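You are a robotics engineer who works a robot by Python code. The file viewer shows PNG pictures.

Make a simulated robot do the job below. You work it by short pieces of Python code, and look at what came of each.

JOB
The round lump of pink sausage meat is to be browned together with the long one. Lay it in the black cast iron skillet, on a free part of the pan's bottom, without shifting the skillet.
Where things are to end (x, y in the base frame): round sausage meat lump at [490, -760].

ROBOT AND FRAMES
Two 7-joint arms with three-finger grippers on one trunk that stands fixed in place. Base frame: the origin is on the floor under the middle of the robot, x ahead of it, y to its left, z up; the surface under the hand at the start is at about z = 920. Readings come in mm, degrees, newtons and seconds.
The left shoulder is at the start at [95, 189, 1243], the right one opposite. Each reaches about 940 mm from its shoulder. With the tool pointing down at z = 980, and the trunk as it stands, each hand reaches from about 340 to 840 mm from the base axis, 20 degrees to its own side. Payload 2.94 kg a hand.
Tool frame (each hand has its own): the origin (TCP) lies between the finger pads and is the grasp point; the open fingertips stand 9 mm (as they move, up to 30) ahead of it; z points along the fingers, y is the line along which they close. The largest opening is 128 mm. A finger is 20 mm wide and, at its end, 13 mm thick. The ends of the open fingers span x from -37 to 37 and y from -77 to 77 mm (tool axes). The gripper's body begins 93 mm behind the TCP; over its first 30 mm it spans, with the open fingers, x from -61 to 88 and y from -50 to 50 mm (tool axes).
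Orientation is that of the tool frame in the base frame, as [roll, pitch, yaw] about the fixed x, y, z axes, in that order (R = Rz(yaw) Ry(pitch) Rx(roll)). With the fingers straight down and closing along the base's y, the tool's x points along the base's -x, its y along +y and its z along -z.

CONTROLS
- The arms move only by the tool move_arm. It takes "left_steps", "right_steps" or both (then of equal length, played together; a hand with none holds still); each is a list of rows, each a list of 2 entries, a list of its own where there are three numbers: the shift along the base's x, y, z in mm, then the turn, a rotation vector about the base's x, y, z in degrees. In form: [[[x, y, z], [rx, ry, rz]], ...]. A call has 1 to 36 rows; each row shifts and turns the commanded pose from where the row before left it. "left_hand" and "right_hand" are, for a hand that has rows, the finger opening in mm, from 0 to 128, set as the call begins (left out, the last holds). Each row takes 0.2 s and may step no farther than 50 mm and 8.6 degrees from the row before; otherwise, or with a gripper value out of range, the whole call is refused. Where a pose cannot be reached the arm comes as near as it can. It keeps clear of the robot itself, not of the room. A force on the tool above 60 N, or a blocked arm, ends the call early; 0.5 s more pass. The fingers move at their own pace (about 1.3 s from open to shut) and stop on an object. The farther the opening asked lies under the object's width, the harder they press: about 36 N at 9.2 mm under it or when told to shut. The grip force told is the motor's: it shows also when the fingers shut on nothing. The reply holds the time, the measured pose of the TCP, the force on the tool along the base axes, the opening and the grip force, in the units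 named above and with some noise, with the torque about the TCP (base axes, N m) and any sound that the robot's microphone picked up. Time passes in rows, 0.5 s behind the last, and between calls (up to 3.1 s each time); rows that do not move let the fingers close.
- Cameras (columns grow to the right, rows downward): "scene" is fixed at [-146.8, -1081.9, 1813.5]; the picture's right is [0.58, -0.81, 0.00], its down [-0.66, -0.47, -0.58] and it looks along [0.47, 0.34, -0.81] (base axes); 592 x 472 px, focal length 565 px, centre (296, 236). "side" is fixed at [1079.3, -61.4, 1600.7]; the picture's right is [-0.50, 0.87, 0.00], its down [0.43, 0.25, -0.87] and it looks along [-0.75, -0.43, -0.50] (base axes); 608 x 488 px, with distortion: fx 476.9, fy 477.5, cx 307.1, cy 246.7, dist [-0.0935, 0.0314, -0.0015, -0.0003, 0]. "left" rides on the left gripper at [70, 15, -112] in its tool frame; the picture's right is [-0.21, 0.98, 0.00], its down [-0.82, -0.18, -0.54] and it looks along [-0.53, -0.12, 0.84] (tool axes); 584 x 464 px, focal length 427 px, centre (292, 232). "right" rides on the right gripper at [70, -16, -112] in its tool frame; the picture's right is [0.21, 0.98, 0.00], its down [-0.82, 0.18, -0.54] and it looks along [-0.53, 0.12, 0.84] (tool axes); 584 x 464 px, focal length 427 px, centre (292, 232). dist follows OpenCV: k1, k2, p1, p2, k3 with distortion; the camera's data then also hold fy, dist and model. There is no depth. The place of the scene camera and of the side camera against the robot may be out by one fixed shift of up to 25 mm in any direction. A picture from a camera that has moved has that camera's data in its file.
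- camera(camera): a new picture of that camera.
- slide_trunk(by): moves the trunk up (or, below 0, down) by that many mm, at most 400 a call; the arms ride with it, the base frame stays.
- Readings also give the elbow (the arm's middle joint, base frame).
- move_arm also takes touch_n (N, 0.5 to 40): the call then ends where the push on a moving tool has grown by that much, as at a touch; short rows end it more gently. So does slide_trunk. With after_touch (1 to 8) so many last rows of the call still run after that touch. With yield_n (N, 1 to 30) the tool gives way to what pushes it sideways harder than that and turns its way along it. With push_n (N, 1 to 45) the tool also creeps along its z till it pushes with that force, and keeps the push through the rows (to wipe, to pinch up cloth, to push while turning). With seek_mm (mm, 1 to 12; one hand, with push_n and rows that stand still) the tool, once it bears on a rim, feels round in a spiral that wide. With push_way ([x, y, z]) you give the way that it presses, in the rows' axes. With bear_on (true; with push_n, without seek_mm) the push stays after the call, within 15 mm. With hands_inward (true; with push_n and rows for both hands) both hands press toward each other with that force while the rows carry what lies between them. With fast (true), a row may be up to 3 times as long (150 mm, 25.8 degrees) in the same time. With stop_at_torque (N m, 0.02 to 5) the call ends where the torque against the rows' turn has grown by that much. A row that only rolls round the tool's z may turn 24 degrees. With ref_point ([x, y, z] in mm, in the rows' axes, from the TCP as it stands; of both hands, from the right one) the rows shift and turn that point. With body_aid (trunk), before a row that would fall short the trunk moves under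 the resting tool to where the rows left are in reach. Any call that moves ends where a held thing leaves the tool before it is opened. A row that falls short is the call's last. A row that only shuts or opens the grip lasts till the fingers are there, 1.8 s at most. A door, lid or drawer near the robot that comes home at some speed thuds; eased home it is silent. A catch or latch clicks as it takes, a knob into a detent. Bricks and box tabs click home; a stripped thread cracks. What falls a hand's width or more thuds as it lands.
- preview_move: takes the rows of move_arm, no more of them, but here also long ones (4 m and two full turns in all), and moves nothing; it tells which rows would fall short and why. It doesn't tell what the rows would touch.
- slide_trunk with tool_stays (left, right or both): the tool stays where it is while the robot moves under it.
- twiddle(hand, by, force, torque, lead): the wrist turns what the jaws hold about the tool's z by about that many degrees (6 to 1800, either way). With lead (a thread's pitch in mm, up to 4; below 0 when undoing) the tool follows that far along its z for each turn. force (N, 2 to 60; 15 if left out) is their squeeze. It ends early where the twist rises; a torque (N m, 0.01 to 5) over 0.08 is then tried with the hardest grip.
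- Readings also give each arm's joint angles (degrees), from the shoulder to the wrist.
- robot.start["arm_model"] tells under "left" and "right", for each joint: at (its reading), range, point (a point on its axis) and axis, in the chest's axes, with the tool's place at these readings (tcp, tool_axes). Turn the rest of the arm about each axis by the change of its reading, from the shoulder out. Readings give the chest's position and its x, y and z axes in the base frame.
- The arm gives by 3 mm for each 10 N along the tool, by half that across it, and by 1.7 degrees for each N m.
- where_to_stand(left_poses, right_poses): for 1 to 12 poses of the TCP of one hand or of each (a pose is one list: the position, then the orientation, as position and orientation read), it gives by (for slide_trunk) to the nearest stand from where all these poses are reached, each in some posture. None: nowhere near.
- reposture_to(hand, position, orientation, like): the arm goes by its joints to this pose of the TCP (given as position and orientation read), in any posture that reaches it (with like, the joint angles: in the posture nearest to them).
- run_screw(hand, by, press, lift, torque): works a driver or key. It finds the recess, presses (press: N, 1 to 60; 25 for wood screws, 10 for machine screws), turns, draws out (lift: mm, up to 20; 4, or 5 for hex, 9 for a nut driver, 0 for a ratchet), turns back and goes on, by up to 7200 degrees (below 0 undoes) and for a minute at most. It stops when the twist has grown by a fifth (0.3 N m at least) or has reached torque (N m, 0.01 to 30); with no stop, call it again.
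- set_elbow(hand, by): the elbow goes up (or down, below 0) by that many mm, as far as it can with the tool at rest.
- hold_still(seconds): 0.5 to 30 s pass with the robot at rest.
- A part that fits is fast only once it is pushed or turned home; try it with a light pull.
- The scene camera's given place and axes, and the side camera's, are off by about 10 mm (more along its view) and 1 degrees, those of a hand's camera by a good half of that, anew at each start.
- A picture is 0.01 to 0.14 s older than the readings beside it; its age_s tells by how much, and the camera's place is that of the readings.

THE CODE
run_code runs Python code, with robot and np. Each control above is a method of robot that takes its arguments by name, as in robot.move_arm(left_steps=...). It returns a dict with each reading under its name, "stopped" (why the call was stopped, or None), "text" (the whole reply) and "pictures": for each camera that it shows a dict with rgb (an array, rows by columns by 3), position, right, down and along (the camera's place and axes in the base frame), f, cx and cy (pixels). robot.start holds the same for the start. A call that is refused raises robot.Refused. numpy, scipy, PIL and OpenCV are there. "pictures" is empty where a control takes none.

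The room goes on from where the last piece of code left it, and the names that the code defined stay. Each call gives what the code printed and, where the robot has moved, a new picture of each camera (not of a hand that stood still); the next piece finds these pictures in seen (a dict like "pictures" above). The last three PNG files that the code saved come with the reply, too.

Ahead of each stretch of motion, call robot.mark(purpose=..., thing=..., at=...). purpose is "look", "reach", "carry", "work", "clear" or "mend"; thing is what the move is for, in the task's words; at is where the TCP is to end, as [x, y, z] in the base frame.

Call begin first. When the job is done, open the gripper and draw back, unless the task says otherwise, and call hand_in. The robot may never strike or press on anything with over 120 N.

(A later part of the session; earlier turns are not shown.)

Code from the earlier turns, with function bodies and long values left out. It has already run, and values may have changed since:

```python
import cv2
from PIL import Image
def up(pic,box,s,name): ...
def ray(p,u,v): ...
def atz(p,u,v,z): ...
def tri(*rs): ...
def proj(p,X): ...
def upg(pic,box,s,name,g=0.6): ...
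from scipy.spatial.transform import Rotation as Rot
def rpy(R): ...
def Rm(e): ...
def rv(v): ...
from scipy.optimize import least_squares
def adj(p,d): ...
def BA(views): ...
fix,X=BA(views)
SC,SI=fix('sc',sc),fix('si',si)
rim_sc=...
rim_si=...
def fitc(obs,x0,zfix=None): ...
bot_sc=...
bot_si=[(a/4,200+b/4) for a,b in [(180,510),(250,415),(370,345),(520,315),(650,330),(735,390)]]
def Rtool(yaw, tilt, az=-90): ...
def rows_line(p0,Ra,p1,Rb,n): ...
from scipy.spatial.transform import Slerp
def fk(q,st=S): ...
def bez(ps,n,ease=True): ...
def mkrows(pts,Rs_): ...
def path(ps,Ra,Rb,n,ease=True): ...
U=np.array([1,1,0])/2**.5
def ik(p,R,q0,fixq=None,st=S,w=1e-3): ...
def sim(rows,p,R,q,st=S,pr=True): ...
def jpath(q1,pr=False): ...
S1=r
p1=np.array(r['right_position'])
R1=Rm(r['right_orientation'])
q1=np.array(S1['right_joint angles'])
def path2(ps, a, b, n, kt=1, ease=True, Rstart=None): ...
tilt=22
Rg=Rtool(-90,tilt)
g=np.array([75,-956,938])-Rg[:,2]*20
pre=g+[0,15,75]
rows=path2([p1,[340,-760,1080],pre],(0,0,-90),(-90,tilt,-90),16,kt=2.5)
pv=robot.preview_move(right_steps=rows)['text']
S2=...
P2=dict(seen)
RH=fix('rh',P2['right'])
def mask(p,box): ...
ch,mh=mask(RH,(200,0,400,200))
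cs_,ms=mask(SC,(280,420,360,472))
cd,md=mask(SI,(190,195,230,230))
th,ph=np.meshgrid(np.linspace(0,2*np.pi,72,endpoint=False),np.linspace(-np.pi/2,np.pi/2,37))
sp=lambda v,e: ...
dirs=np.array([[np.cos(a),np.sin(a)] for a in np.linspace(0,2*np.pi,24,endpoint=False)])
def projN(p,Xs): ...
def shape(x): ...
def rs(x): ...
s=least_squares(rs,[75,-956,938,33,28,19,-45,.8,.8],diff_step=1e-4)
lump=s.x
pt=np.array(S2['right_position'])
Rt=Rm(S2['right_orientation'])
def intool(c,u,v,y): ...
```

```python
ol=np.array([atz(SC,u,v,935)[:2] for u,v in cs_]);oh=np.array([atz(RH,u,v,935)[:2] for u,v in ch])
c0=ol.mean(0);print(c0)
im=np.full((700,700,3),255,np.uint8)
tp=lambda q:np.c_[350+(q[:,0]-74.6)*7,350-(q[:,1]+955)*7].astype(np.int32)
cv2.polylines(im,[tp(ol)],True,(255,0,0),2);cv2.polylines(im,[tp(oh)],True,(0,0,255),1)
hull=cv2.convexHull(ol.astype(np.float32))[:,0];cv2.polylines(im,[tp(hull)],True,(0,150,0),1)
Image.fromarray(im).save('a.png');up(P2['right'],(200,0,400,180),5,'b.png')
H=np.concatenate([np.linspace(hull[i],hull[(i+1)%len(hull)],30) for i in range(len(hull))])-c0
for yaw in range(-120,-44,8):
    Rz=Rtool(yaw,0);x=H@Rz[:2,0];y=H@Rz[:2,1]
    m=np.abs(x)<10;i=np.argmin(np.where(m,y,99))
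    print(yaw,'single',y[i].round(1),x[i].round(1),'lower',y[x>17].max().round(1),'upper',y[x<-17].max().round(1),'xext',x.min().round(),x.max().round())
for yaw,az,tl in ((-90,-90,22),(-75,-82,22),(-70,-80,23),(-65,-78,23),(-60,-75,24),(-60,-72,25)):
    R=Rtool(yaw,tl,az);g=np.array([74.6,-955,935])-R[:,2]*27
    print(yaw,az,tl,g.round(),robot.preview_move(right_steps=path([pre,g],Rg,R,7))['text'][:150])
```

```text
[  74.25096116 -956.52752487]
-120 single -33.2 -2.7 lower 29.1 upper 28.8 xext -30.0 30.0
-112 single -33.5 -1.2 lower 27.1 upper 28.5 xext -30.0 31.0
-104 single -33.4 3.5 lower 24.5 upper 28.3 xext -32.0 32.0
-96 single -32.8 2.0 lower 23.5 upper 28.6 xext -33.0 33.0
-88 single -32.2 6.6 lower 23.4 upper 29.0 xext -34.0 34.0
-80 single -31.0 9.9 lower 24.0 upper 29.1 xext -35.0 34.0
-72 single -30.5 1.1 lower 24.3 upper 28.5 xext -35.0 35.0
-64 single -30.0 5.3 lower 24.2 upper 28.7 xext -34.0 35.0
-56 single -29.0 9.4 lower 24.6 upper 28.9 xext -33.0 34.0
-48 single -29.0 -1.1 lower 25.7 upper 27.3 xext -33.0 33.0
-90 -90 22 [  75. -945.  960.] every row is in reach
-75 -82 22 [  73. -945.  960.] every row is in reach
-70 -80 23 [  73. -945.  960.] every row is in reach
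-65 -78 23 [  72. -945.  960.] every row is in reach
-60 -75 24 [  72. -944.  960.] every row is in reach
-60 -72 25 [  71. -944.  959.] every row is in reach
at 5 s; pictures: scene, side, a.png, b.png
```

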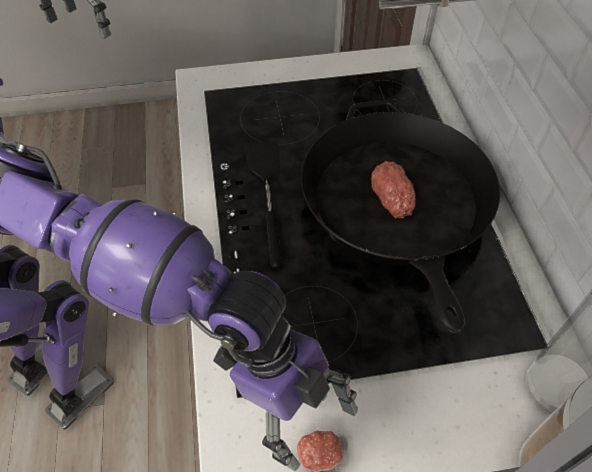

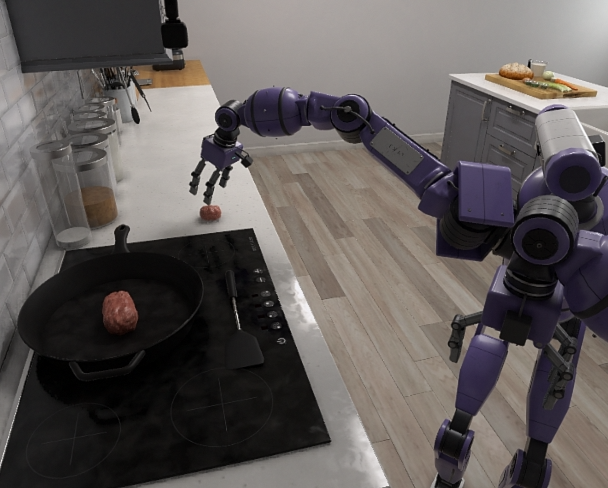

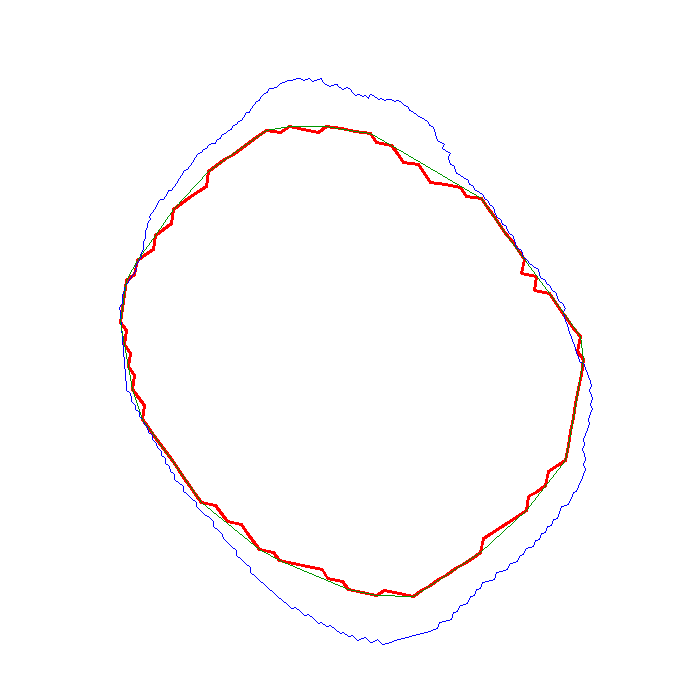

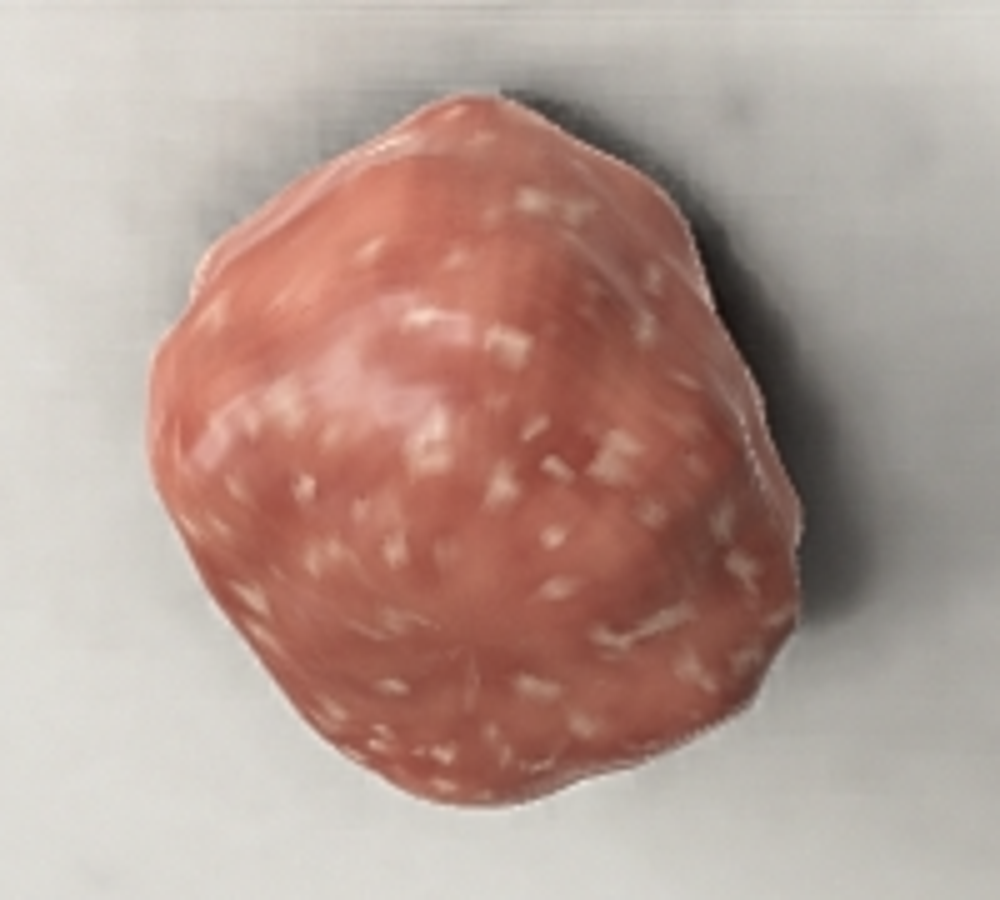

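```python
tips=np.array([[37,27,28.5],[37,40,28.5],[10,-40,28.5],[17,27,28.5],[0,-27,28.5],[-17,27,28.5]])
def grasp(yaw,az,tl,zc=920):
    R=Rtool(yaw,tl,az);T=tips@R.T
    mid=R@np.array([0,0,23.])
    g=np.array([74.3,-955.8,0])-mid;g[2]=zc-T[:3,2].min()
    g[:2]-=1.2*R[:2,1]
    return R,g,(T[:,2]+g[2]).round(1)
for yaw,az,tl in ((-58,-58,25),(-58,-58,27),(-58,-65,23),(-58,-65,25),(-58,-70,22),(-58,-70,23),(-62,-70,22),(-62,-68,23),(-62,-75,21)):
    R,g,h=grasp(yaw,az,tl)
    print(yaw,az,tl,g.round(),h,robot.preview_move(right_steps=path([pre,g],Rg,R,7))['text'][:120])
```

```text
-58 -58 25 [  68. -948.  961.] [920.  920.  931.4 928.5 935.6 942.8] every row is in reach
-58 -58 27 [  68. -948.  962.] [920.  920.  932.3 929.1 936.8 944.5] every row is in reach
-58 -65 23 [  69. -948.  962.] [920.6 920.  934.3 928.4 937.5 941.6] every row is in reach
-58 -65 25 [  69. -948.  963.] [920.7 920.  935.4 929.1 939.  943.3] every row is in reach
-58 -70 22 [  70. -948.  963.] [921.  920.  936.1 928.3 938.8 940.8] every row is in reach
-58 -70 23 [  70. -948.  964.] [921.1 920.  936.8 928.7 939.6 941.7] every row is in reach
-62 -70 22 [  70. -948.  962.] [920.7 920.  934.2 928.1 937.2 940.7] every row is in reach
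-62 -68 23 [  70. -948.  962.] [920.5 920.  933.8 928.3 937.1 941.5] every row is in reach
-62 -75 21 [  71. -948.  963.] [921.  920.  935.9 928.  938.3 939.9] every row is in reach
at 5 s; pictures: scene, side
```

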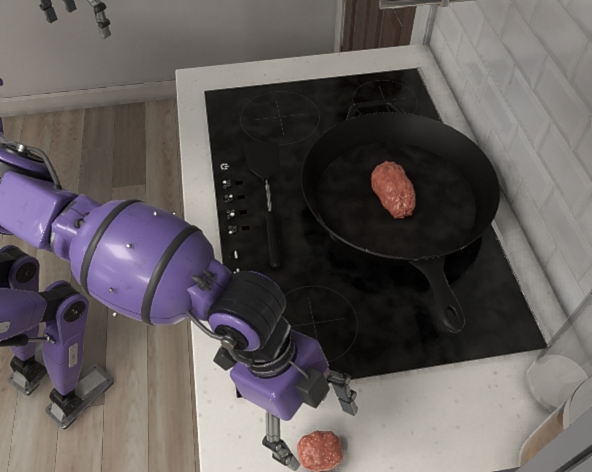

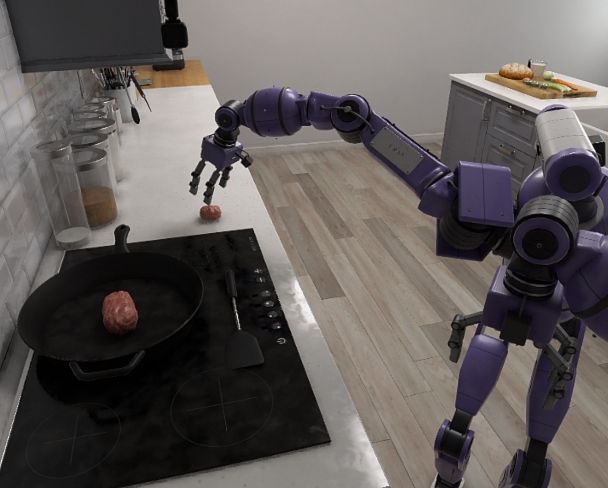

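```python
Rq,gq,h=grasp(-59,-65,23,zc=922);print(gq,h)
pts,s=bez([pre,gq+[0,3,35],gq],7)
Rr=Slerp([0,1],Rot.from_matrix([Rg,Rq]))(np.clip(s/0.78,0,1)).as_matrix()
rows=mkrows(pts,Rr)
pv=robot.preview_move(right_steps=rows)['text'];print(pv)
if pv.startswith('every'):
    robot.mark(purpose="reach",thing="round lump of pink sausage meat",at=gq.round().tolist())
    r=robot.move_arm(right_steps=rows,right_hand=84);S3=r
    def show(r): print(r['stopped'],'\n'.join(l for l in r['text'].split('\n') if not l.startswith(('left','chest','trunk'))))
    show(r)
```

```text
[  69.4691926  -948.26418725  964.24594381] [922.5 922.  935.8 930.3 939.1 943.5]
every row is in reach
None time_s: 7.1
right_position: [71.3, -948.8, 961.6]
right_orientation: [-177.6, 22.9, 121.5]
right_ft_force: [0.5, 0.4, 0.2]
right_moment: [-0.01, -0.03, 0.03]
right_grip_width: 84.1
right_finger_force: 0.0
right_joint angles: [119.5, 137.4, -129.5, 37.6, 135.1, -59.7, -25.3]
right_elbow: [6.4, -531.4, 1210.9]
right joints allow a turn about the tool's z of: [200.0, -10.0]
at 7 s; pictures: scene, right, side
```

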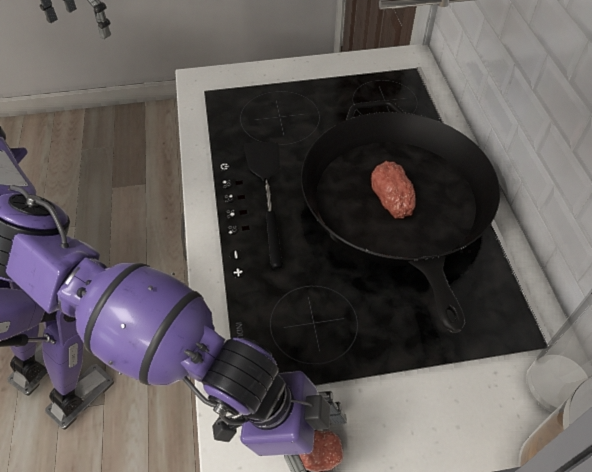

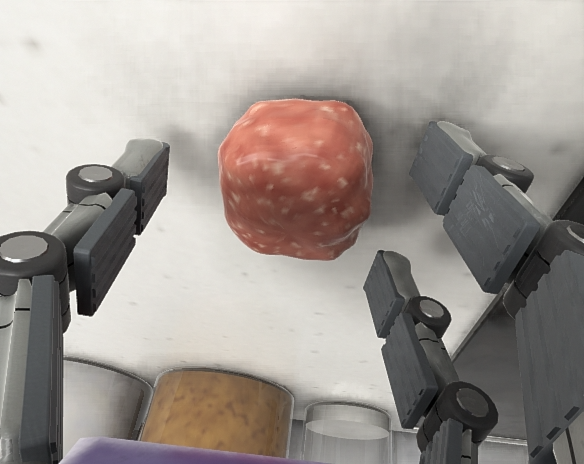

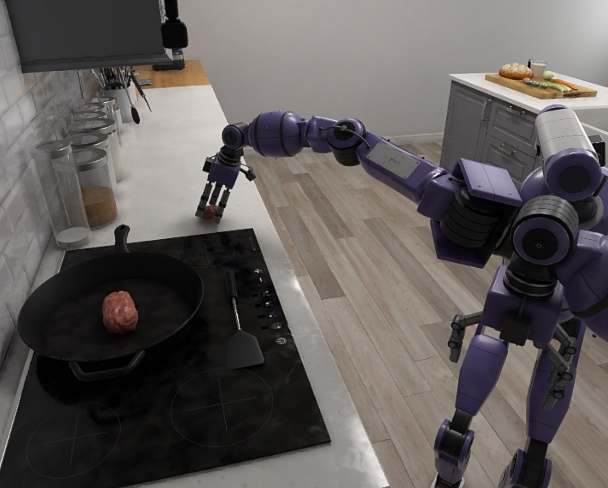

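```python
P3=dict(seen);RH3=fix('rh',P3['right'])
ch3,mh3=mask(RH3,(200,80,400,280))
print(tri(ray(RH,*mh),ray(RH3,*mh3)),tri(ray(RH3,*mh3),ray(SC,*ms)))
def rs(x):
    Q=shape(x);return np.concatenate([((projN(c,Q)@dirs.T).max(0)-(k@dirs.T).max(0)-.3)*w for c,k,w in ((RH,ch,.5),(RH3,ch3,.5),(SC,cs_,1.2),(SI,cd,1.5))])
s=least_squares(rs,lump,diff_step=1e-4);np.set_printoptions(suppress=True);print(s.x.round(2),np.std(s.fun))
pt=np.array(S3['right_position']);Rt=Rm(S3['right_orientation']);print(Rt.T@(s.x[:3]-pt))
print([intool(RH3,*a) for a in ((170,144,-42),(167,192,-42),(432,121,42),(409,172,42),(378,251,42),(363,286,42))])
print('fingertips',(tips@Rt.T+pt).round(1))
upg(P3['side'],(180,160,260,240),10,'b.png')
```

```text
(array([  73.8, -950.1,  935.4]), [0.7, 0.7]) (array([  76.9, -955.4,  928.5]), [1.2, 1.2])
[  75.76 -953.69  935.18   33.11   27.83   20.26  -50.89    0.69    0.76] 1.548318463665106
[ 4.29378589  2.37219891 26.79324418]
[array([ 14.1, -42. ,  19.3]), array([ -4.6, -42. ,  19.9]), array([39.4, 42. , 22.6]), array([19.5, 42. , 24.7]), array([-15.8,  42. ,  24.1]), array([-35.3,  42. ,  25.1])]
fingertips [[  81.5 -916.1  919.9]
 [  92.7 -909.5  919.4]
 [  36.8 -971.3  933. ]
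 [  91.1 -931.8  927.7]
 [  52.8 -972.6  936.4]
 [ 107.5 -958.5  940.9]]
at 7 s; pictures: b.png
```

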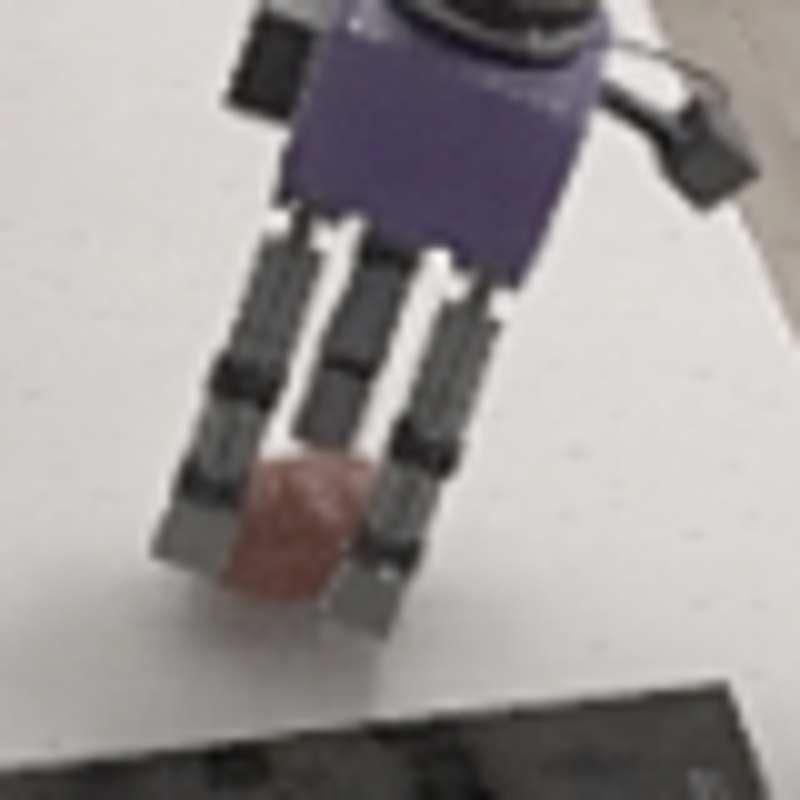

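```python
robot.mark(purpose="reach",thing="round lump of pink sausage meat",at=gq.round().tolist())
Z=[[0,0,0],[0,0,0]]
r=robot.move_arm(right_steps=[Z],right_hand=49);S4=r;show(r)
```

```text
None time_s: 7.8
right_position: [71.5, -948.6, 961.9]
right_orientation: [-177.6, 22.9, 121.5]
right_ft_force: [-0.7, 0.4, 0.0]
right_mean force: [-0.07, 0.07, 0.14]
right_moment: [0.01, -0.02, 0.0]
right_grip_width: 49.4
right_finger_force: 0.4
right_joint angles: [119.6, 137.3, -129.6, 37.5, 135.1, -59.7, -25.3]
right_elbow: [8.1, -530.9, 1210.6]
right joints allow a turn about the tool's z of: [200.0, -10.0]
at 8 s; pictures: scene, right, side
```

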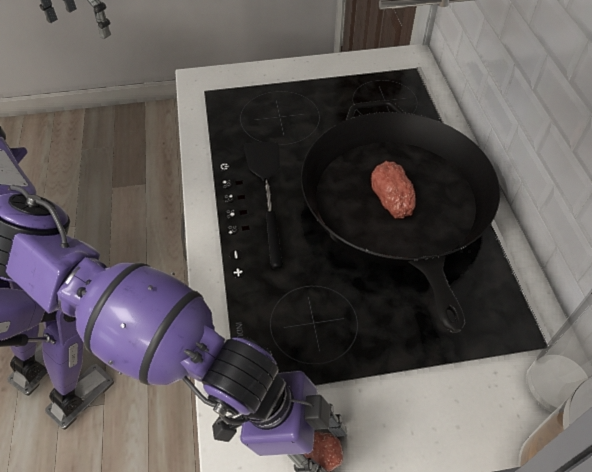

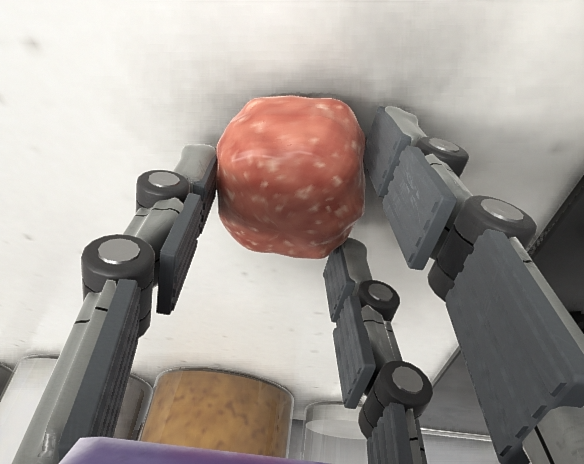

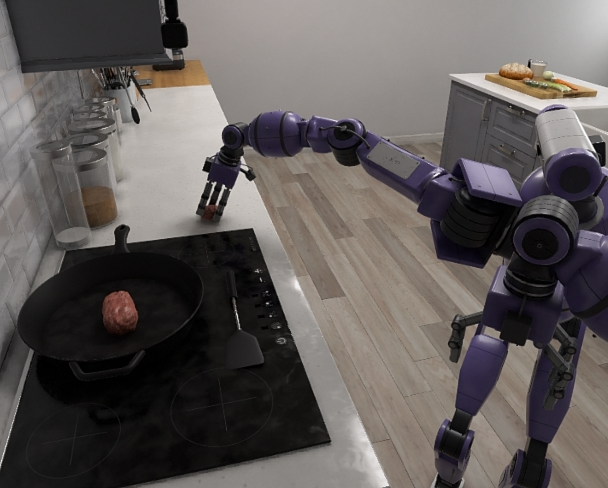

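```python
r=robot.move_arm(right_steps=[Z],right_hand=44);S4=r;show(r)
c=robot.camera(camera='right');up(c['pictures']['right'],(150,60,470,340),3,'a.png')
```

```text
None time_s: 8.6
right_position: [71.6, -948.6, 962.0]
right_orientation: [-177.6, 22.9, 121.5]
right_ft_force: [0.2, 0.7, 0.7]
right_mean force: [0.43, -0.05, 0.58]
right_moment: [0.01, -0.01, -0.02]
right_grip_width: 44.3
right_finger_force: 1.5
right_joint angles: [119.6, 137.3, -129.5, 37.6, 135.1, -59.7, -25.3]
right_elbow: [8.1, -530.9, 1210.6]
right joints allow a turn about the tool's z of: [200.0, -10.0]
at 9 s; pictures: scene, right, side, a.png
```

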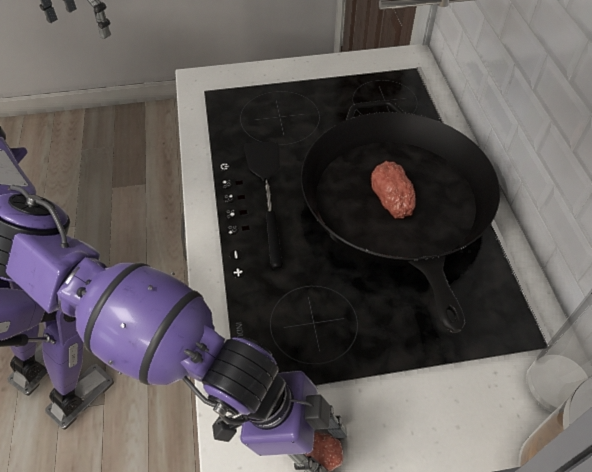

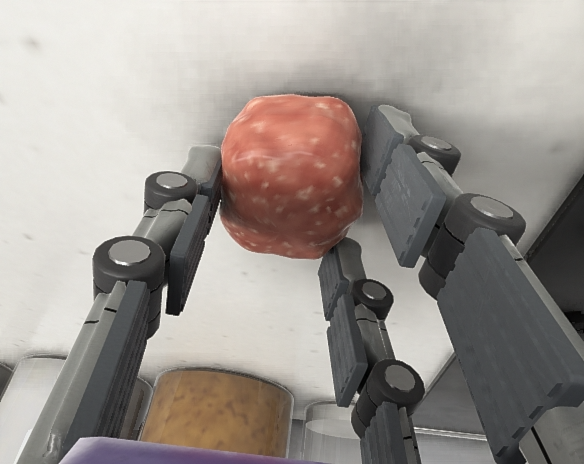

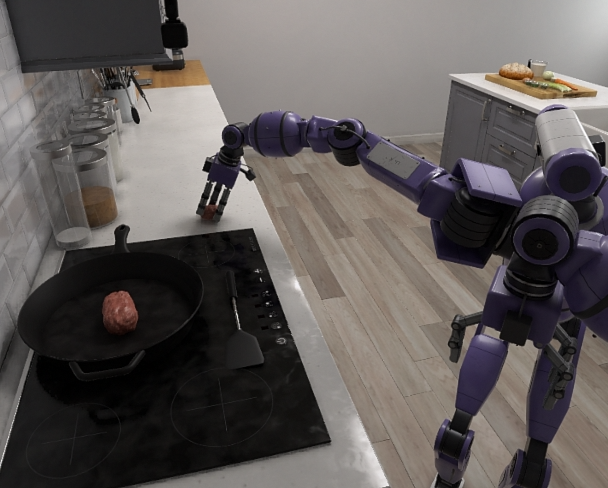

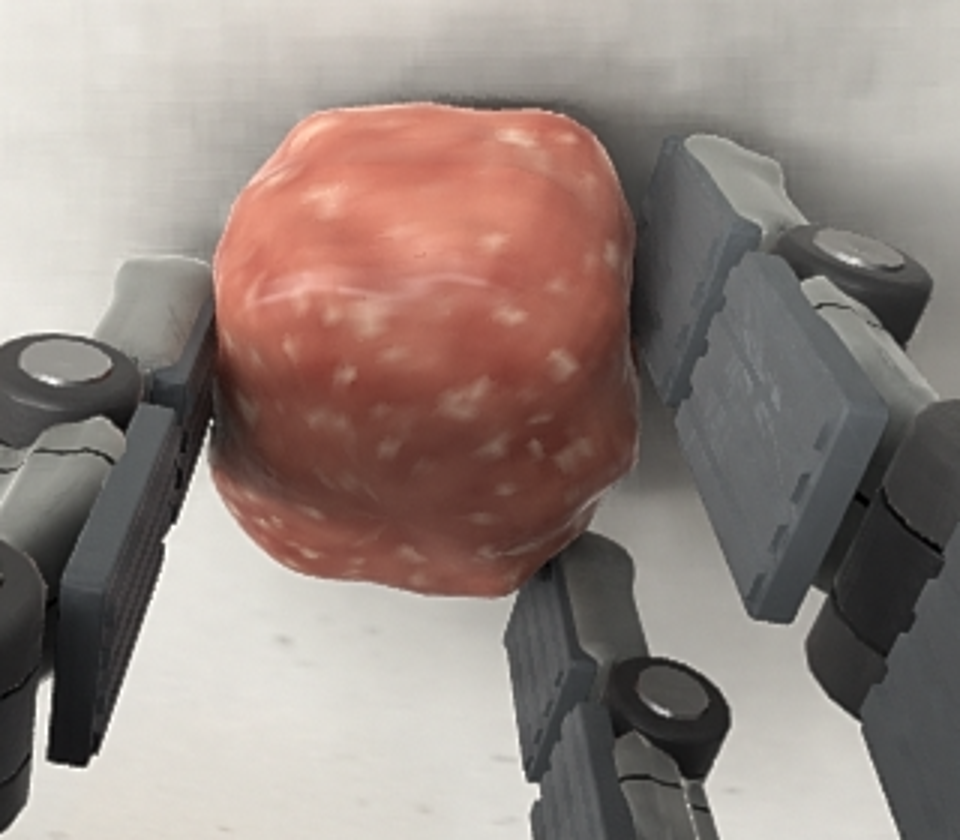

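```python
r=robot.move_arm(right_steps=[Z],right_hand=38);S4=r;show(r)
c=robot.camera(camera='right');P4=c['pictures']['right'];up(P4,(150,60,470,340),3,'a.png')
upg(robot.camera(camera='side')['pictures']['side'],(180,160,260,240),10,'b.png')
```

```text
None time_s: 9.6
right_position: [70.7, -948.9, 963.3]
right_orientation: [-177.6, 22.9, 121.5]
right_ft_force: [-0.5, 0.5, -0.2]
right_mean force: [-0.05, 0.1, 0.36]
right_moment: [0.02, 0.01, -0.01]
right_grip_width: 38.9
right_finger_force: 3.4
right_joint angles: [119.4, 137.4, -129.4, 37.7, 135.1, -59.7, -25.3]
right_elbow: [6.9, -530.4, 1214.6]
right joints allow a turn about the tool's z of: [200.0, -10.0]
at 10 s; pictures: scene, right, side, a.png, b.png
```

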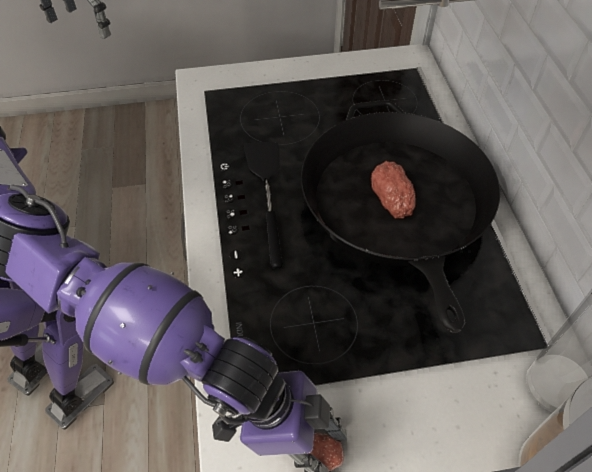

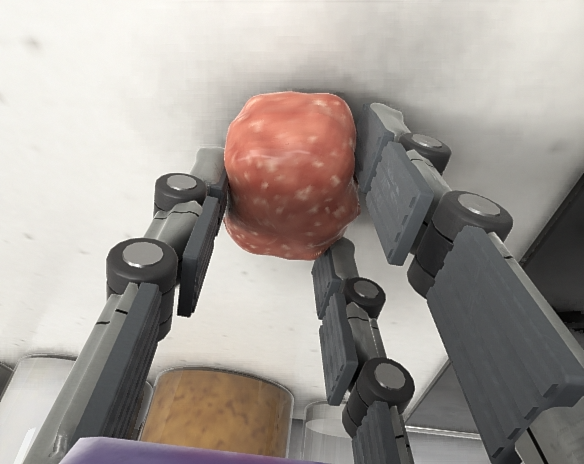

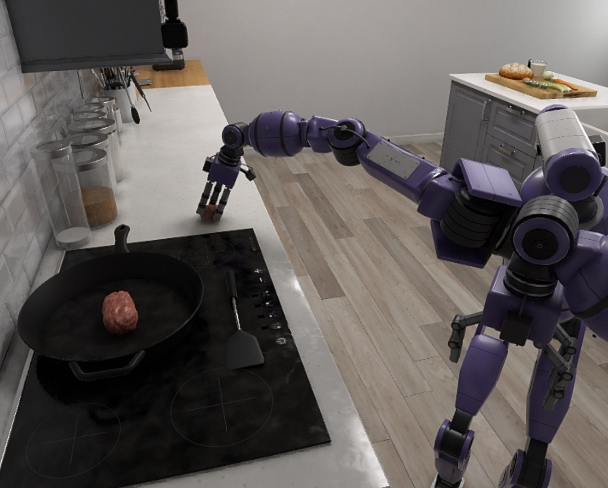

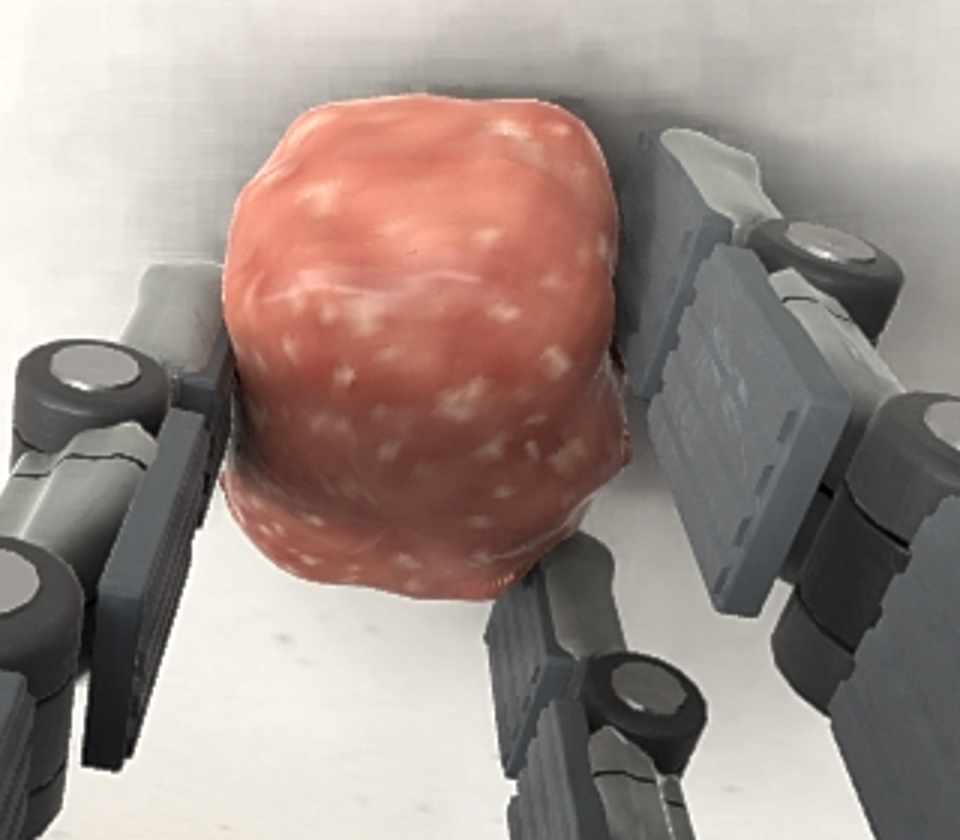

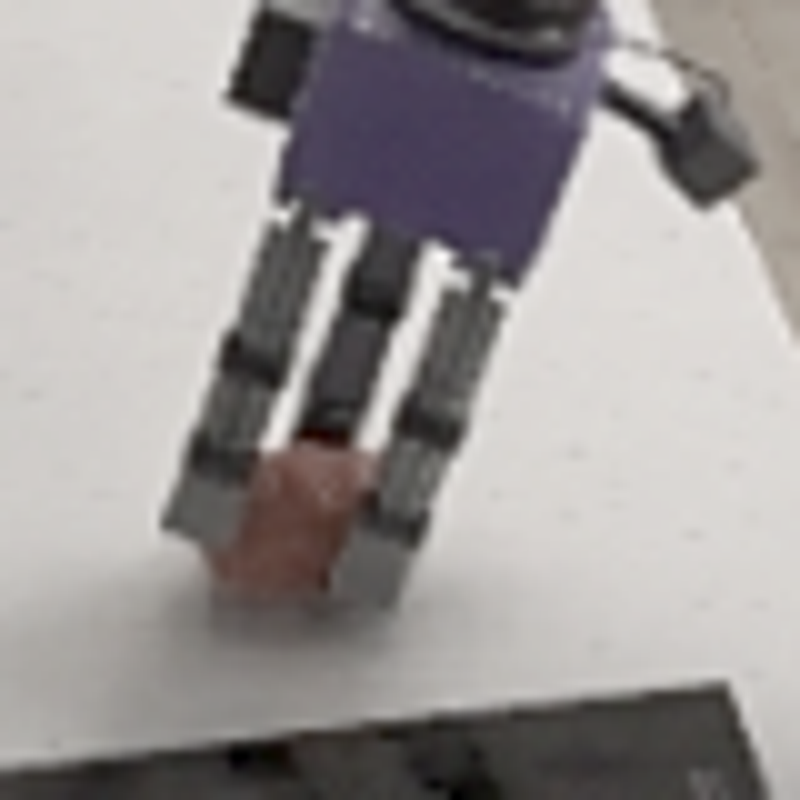

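```python
robot.mark(purpose="carry",thing="round lump of pink sausage meat",at=[485,-755,975])
rows=[[[0,.5,3],[0,0,0]],[[0,1,6],[0,0,0]],[[1,1.5,9],[0,0,0]],[[1,1,8],[0,0,0]],[[0,1,4],[0,0,0]]]
r=robot.move_arm(right_steps=rows);S5=r;show(r);cur=gq+[2,5,30]
c=robot.camera(camera='right');P5=c['pictures']['right'];up(P5,(150,60,470,340),3,'a.png')
upg(robot.camera(camera='side')['pictures']['side'],(180,160,260,240),10,'b.png')
print(mask(P4,(200,60,400,280))[1],mask(P5,(200,30,400,280))[1])
```

```text
None time_s: 11.0
right_position: [73.3, -944.1, 995.6]
right_orientation: [-177.6, 22.9, 121.5]
right_ft_force: [0.0, 0.8, -1.1]
right_moment: [0.0, 0.0, -0.01]
right_grip_width: 38.9
right_finger_force: 2.6
right_joint angles: [113.0, 138.4, -122.6, 39.9, 134.6, -61.8, -23.7]
right_elbow: [4.1, -525.6, 1232.3]
right joints allow a turn about the tool's z of: [200.0, -80.0]
(291.2871357781737, 173.8283957840243) (291.19583049770876, 170.7016423937208)
at 11 s; pictures: scene, right, side, a.png, b.png
```

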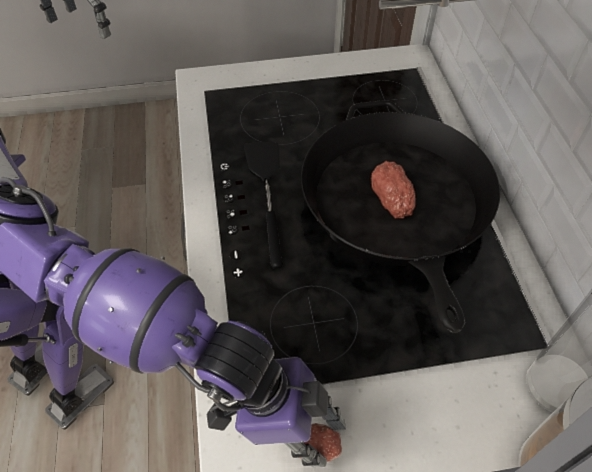

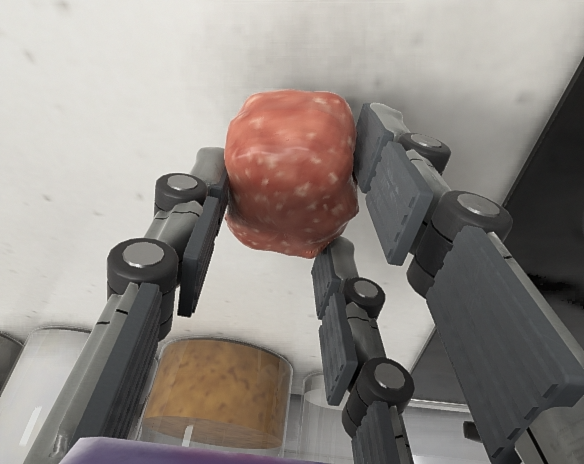

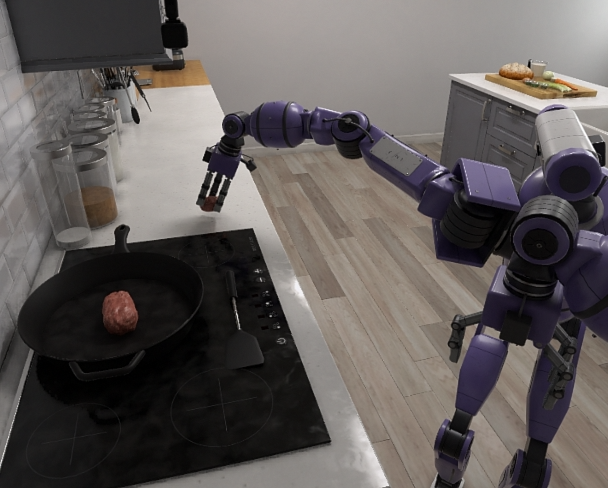

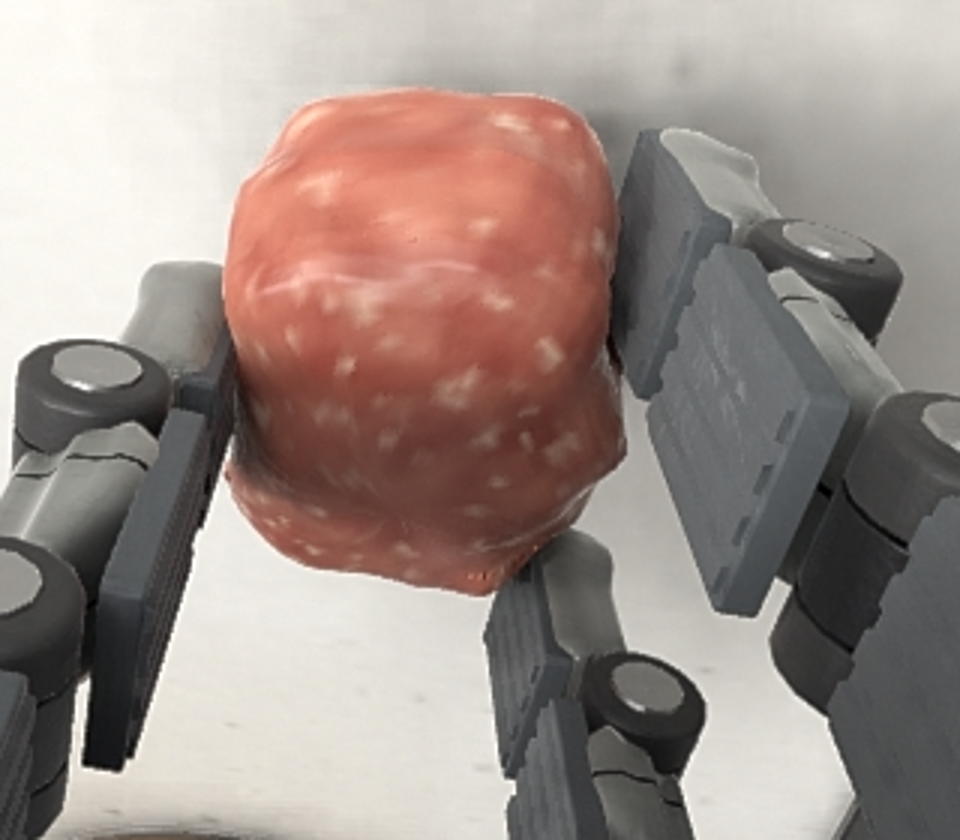

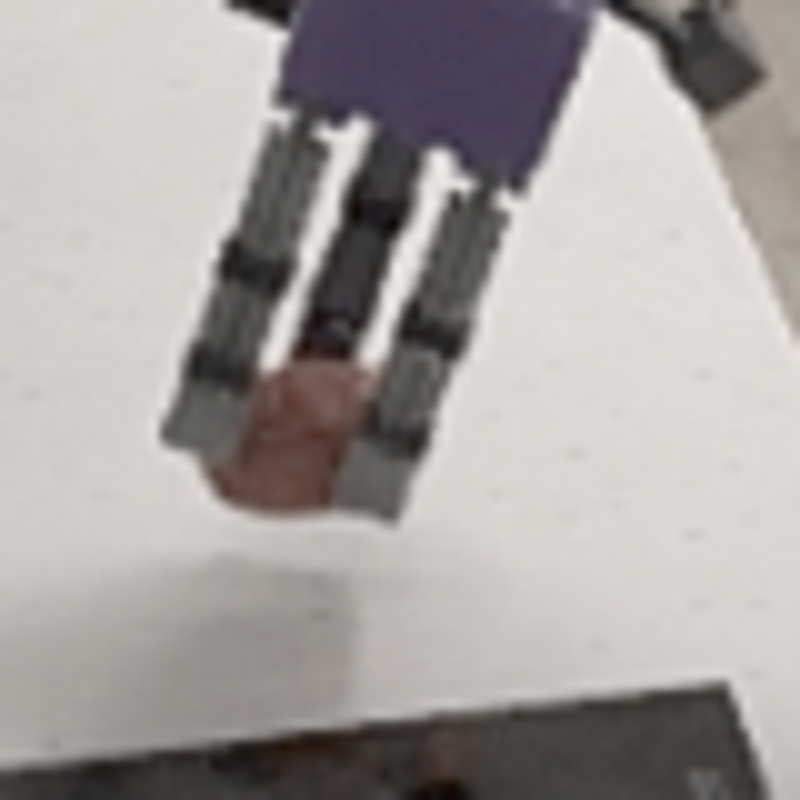

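```python
c=robot.camera(camera='right');print(c['text'][:200],mask(c['pictures']['right'],(200,30,400,280))[1],mask(seen['right'],(200,30,400,280))[1])
lt=np.array([3,0,29.])
cl,_=mask(SC,(360,150,430,230));LL=np.array([atz(SC,u,v,953)[:2] for u,v in cl]);print('gap to long outline',np.linalg.norm(LL-[490,-760],axis=1).min())
for dyaw in (10,20,28):
    Rp=rv([0,0,dyaw])@Rq;t=np.array([490,-760,0])-Rp@lt;t[2]=977
    ab=t+[-4,-2,55]
    rows=path([cur,cur+[40,20,100],ab+[-60,-25,110],ab],Rq,Rp,16)
    print(dyaw,t.round(),robot.preview_move(right_steps=rows+rows_line(ab,Rp,t,Rp,4)+rows_line(t,Rp,t+[-20,20,150],Rp,5))['text'][:200])
pts,_=bez([cur,cur+[40,20,100],ab+[-60,-25,110],ab],16)
for p in pts: print(p.round(),round(np.linalg.norm(p[:2]-[573,-800.5])-189))
```

```text
taken (291.2114111008292, 170.71458639522436) (291.073294576832, 170.43728576521238)
gap to long outline 48.572655895902344
10 [ 485. -753.  977.] every row is in reach
20 [ 484. -754.  977.] every row is in reach
28 [ 483. -755.  977.] every row is in reach
[  71. -943.  994.] 332
[  78. -940. 1006.] 326
[  95. -932. 1026.] 307
[ 121. -920. 1045.] 279
[ 149. -907. 1060.] 248
[ 178. -893. 1072.] 217
[ 208. -879. 1081.] 184
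[ 239. -865. 1088.] 151
[ 270. -851. 1092.] 118
[ 301. -836. 1095.] 85
[ 333. -822. 1095.] 52
[ 364. -808. 1092.] 20
[ 395. -794. 1087.] -11
[ 425. -780. 1077.] -40
[ 453. -768. 1061.] -65
[ 472. -760. 1043.] -80
[ 479. -757. 1032.] -86
at 11 s; pictures: scene, side
```

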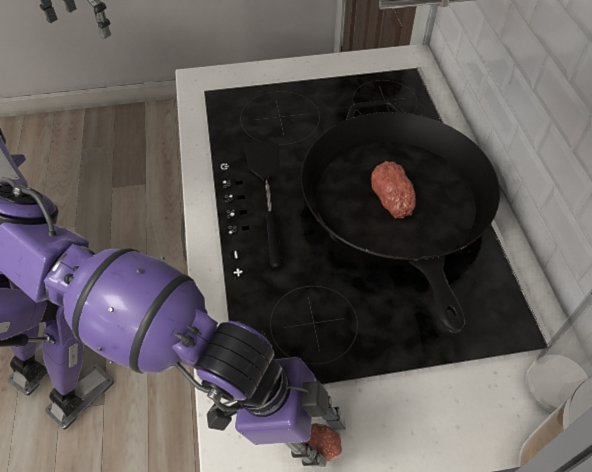

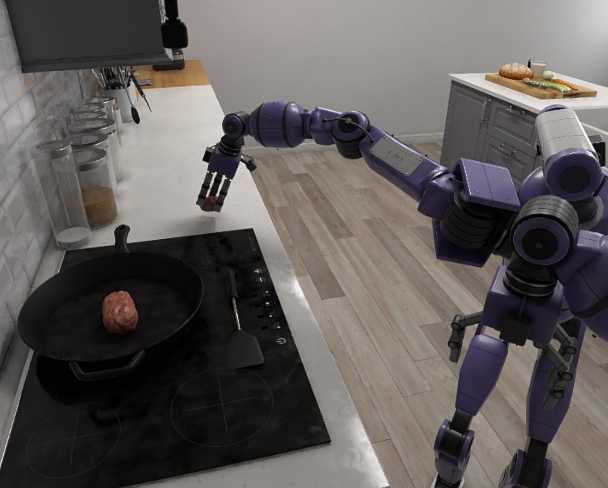

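```python
Rp=rv([0,0,20])@Rq;t=np.array([490,-760,0])-Rp@lt;t[2]=977
ab=t+[-2,-1,38]
rows=path([cur,cur+[40,20,90],ab+[-50,-20,125],ab],Rq,Rp,18)
pv=robot.preview_move(right_steps=rows)['text'];print(pv)
if pv.startswith('every'):
    robot.mark(purpose="carry",thing="round lump of pink sausage meat",at=t.round().tolist())
    r=robot.move_arm(right_steps=rows,right_hand=35);S6=r;show(r);cur=ab.copy()
    P6=robot.camera(camera='right')['pictures']['right'];upg(P6,(0,0,584,464),2,'a.png')
    upg(robot.camera(camera='side')['pictures']['side'],(60,210,260,390),5,'b.png')
```

```text
every row is in reach
None time_s: 15.1
right_position: [483.0, -755.4, 1015.2]
right_orientation: [-177.9, 23.0, 141.4]
right_ft_force: [0.3, 0.2, -2.3]
right_moment: [0.0, 0.02, 0.01]
right_grip_width: 35.7
right_finger_force: 3.4
right_joint angles: [69.1, 124.2, -61.3, 74.8, 114.9, -56.9, 16.6]
right_elbow: [128.1, -523.1, 1282.2]
right joints allow a turn about the tool's z of: [160.0, -190.0]
at 15 s; pictures: scene, right, side, a.png, b.png
```

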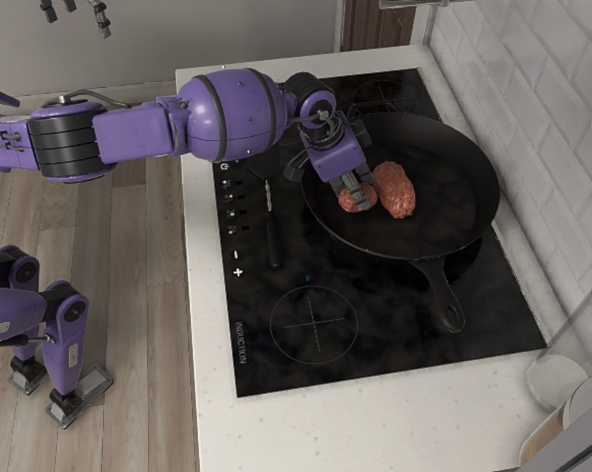

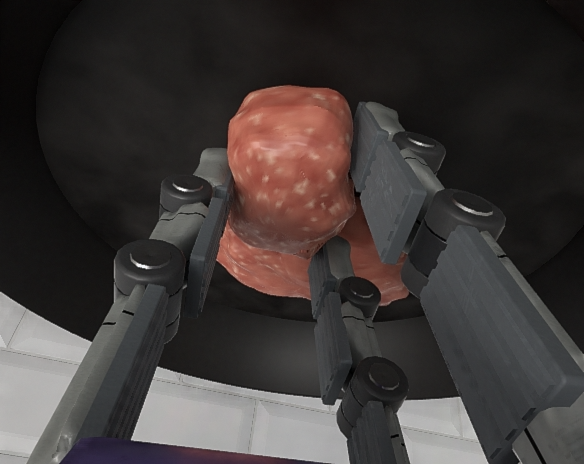

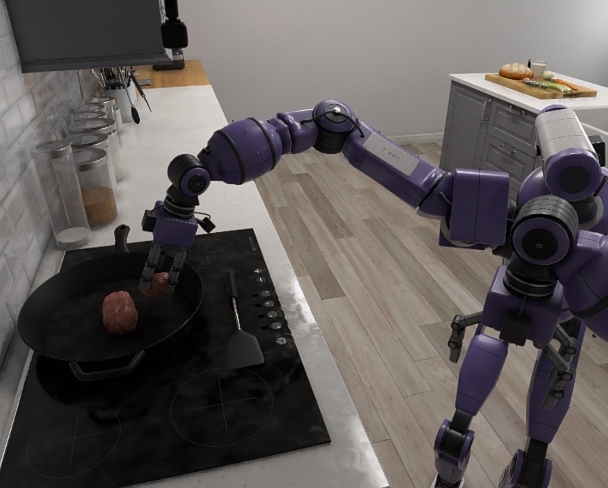

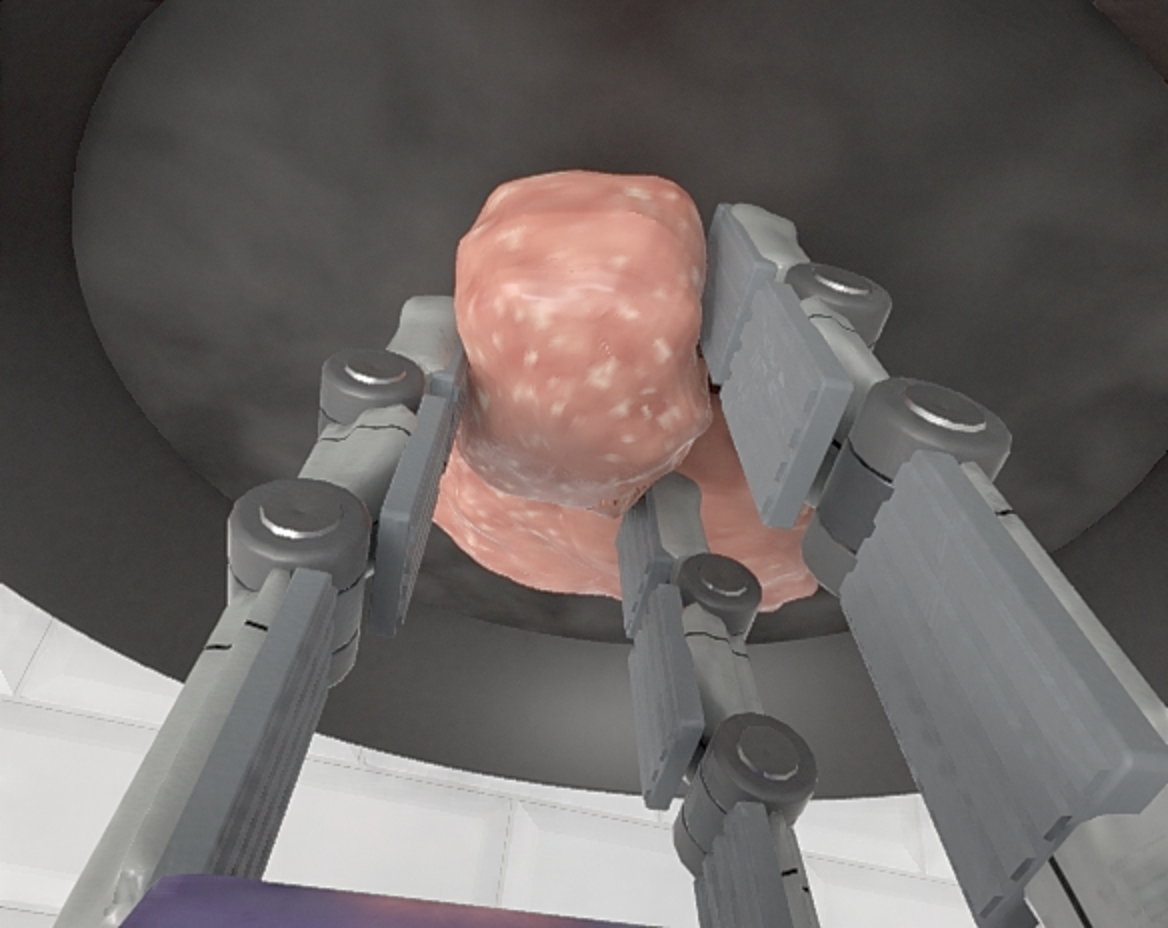

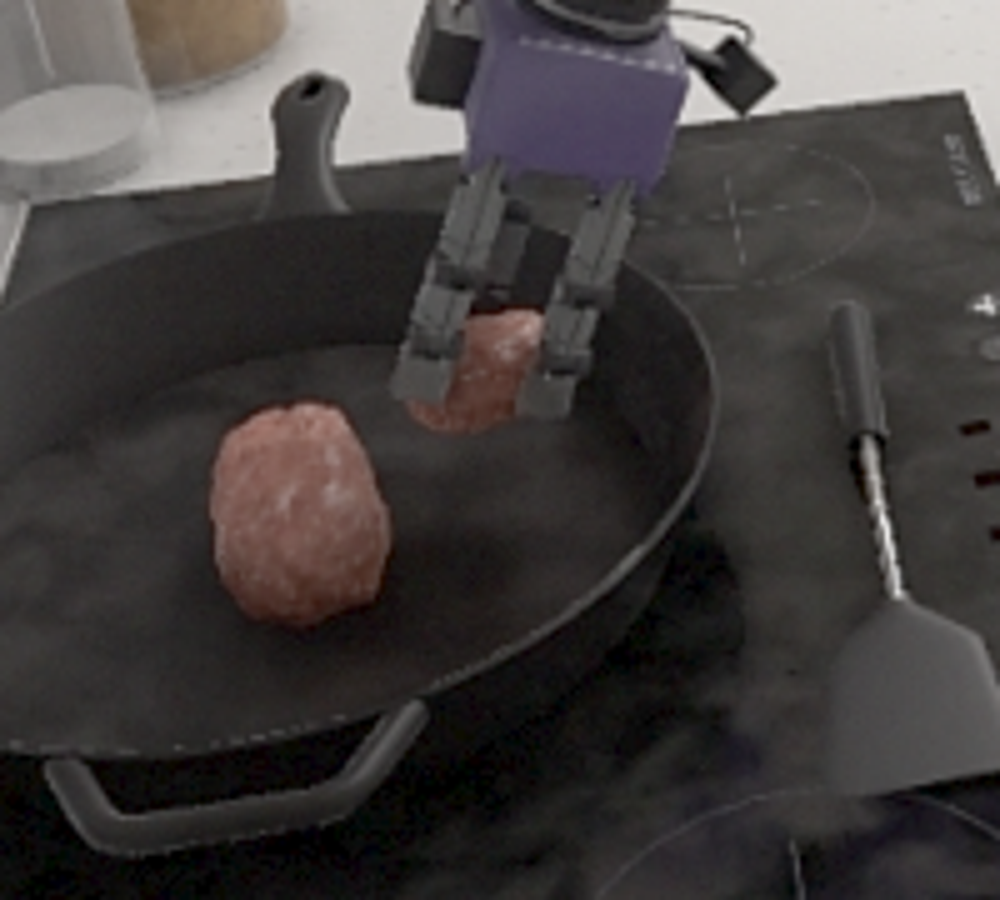

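```python
RH6=fix('rh',P6)
bot_h=[(a/2,b/2) for a,b in [(163,2),(100,90),(72,210),(92,330),(150,425),(225,497),(450,612),(560,635),(760,643),(850,632),(1060,548),(1165,460)]]
rim_h=[(a/2,b/2) for a,b in [(2,585),(100,643),(190,686),(320,735),(480,775),(640,794),(830,799),(910,794)]]
print('bottom',fitc([(SC,bot_sc),(SI,bot_si),(RH6,bot_h)],[570,-820,930,150]))
print('bottom near',fitc([(SC,bot_sc),(SI,bot_si),(RH6,bot_h[:6])],[570,-820,930,150]))
print('rim',fitc([(SC,rim_sc),(SI,rim_si),(RH6,rim_h)],[570,-820,990,180]))
SC6=fix('sc',seen['scene']);SI6=fix('si',seen['side'])
print(tri(ray(RH6,291,169),ray(SC6,357.5,198.5),ray(SI6,60+485/5,210+372/5)))
upg(seen['scene'],(300,140,430,240),8,'a.png')
```

```text
bottom (array([ 574.2, -800.5,  930. ,  159.2]), np.float64(7.599281480382672))
bottom near (array([ 574.4, -801. ,  931.3,  158.2]), np.float64(6.465858080630142))
rim (array([ 573.1, -800.3,  989.1,  188.9]), np.float64(5.595895953353249))
(array([ 485.5, -759. ,  984.8]), [3.7, 1.4, 2.8])
at 15 s; pictures: a.png
```

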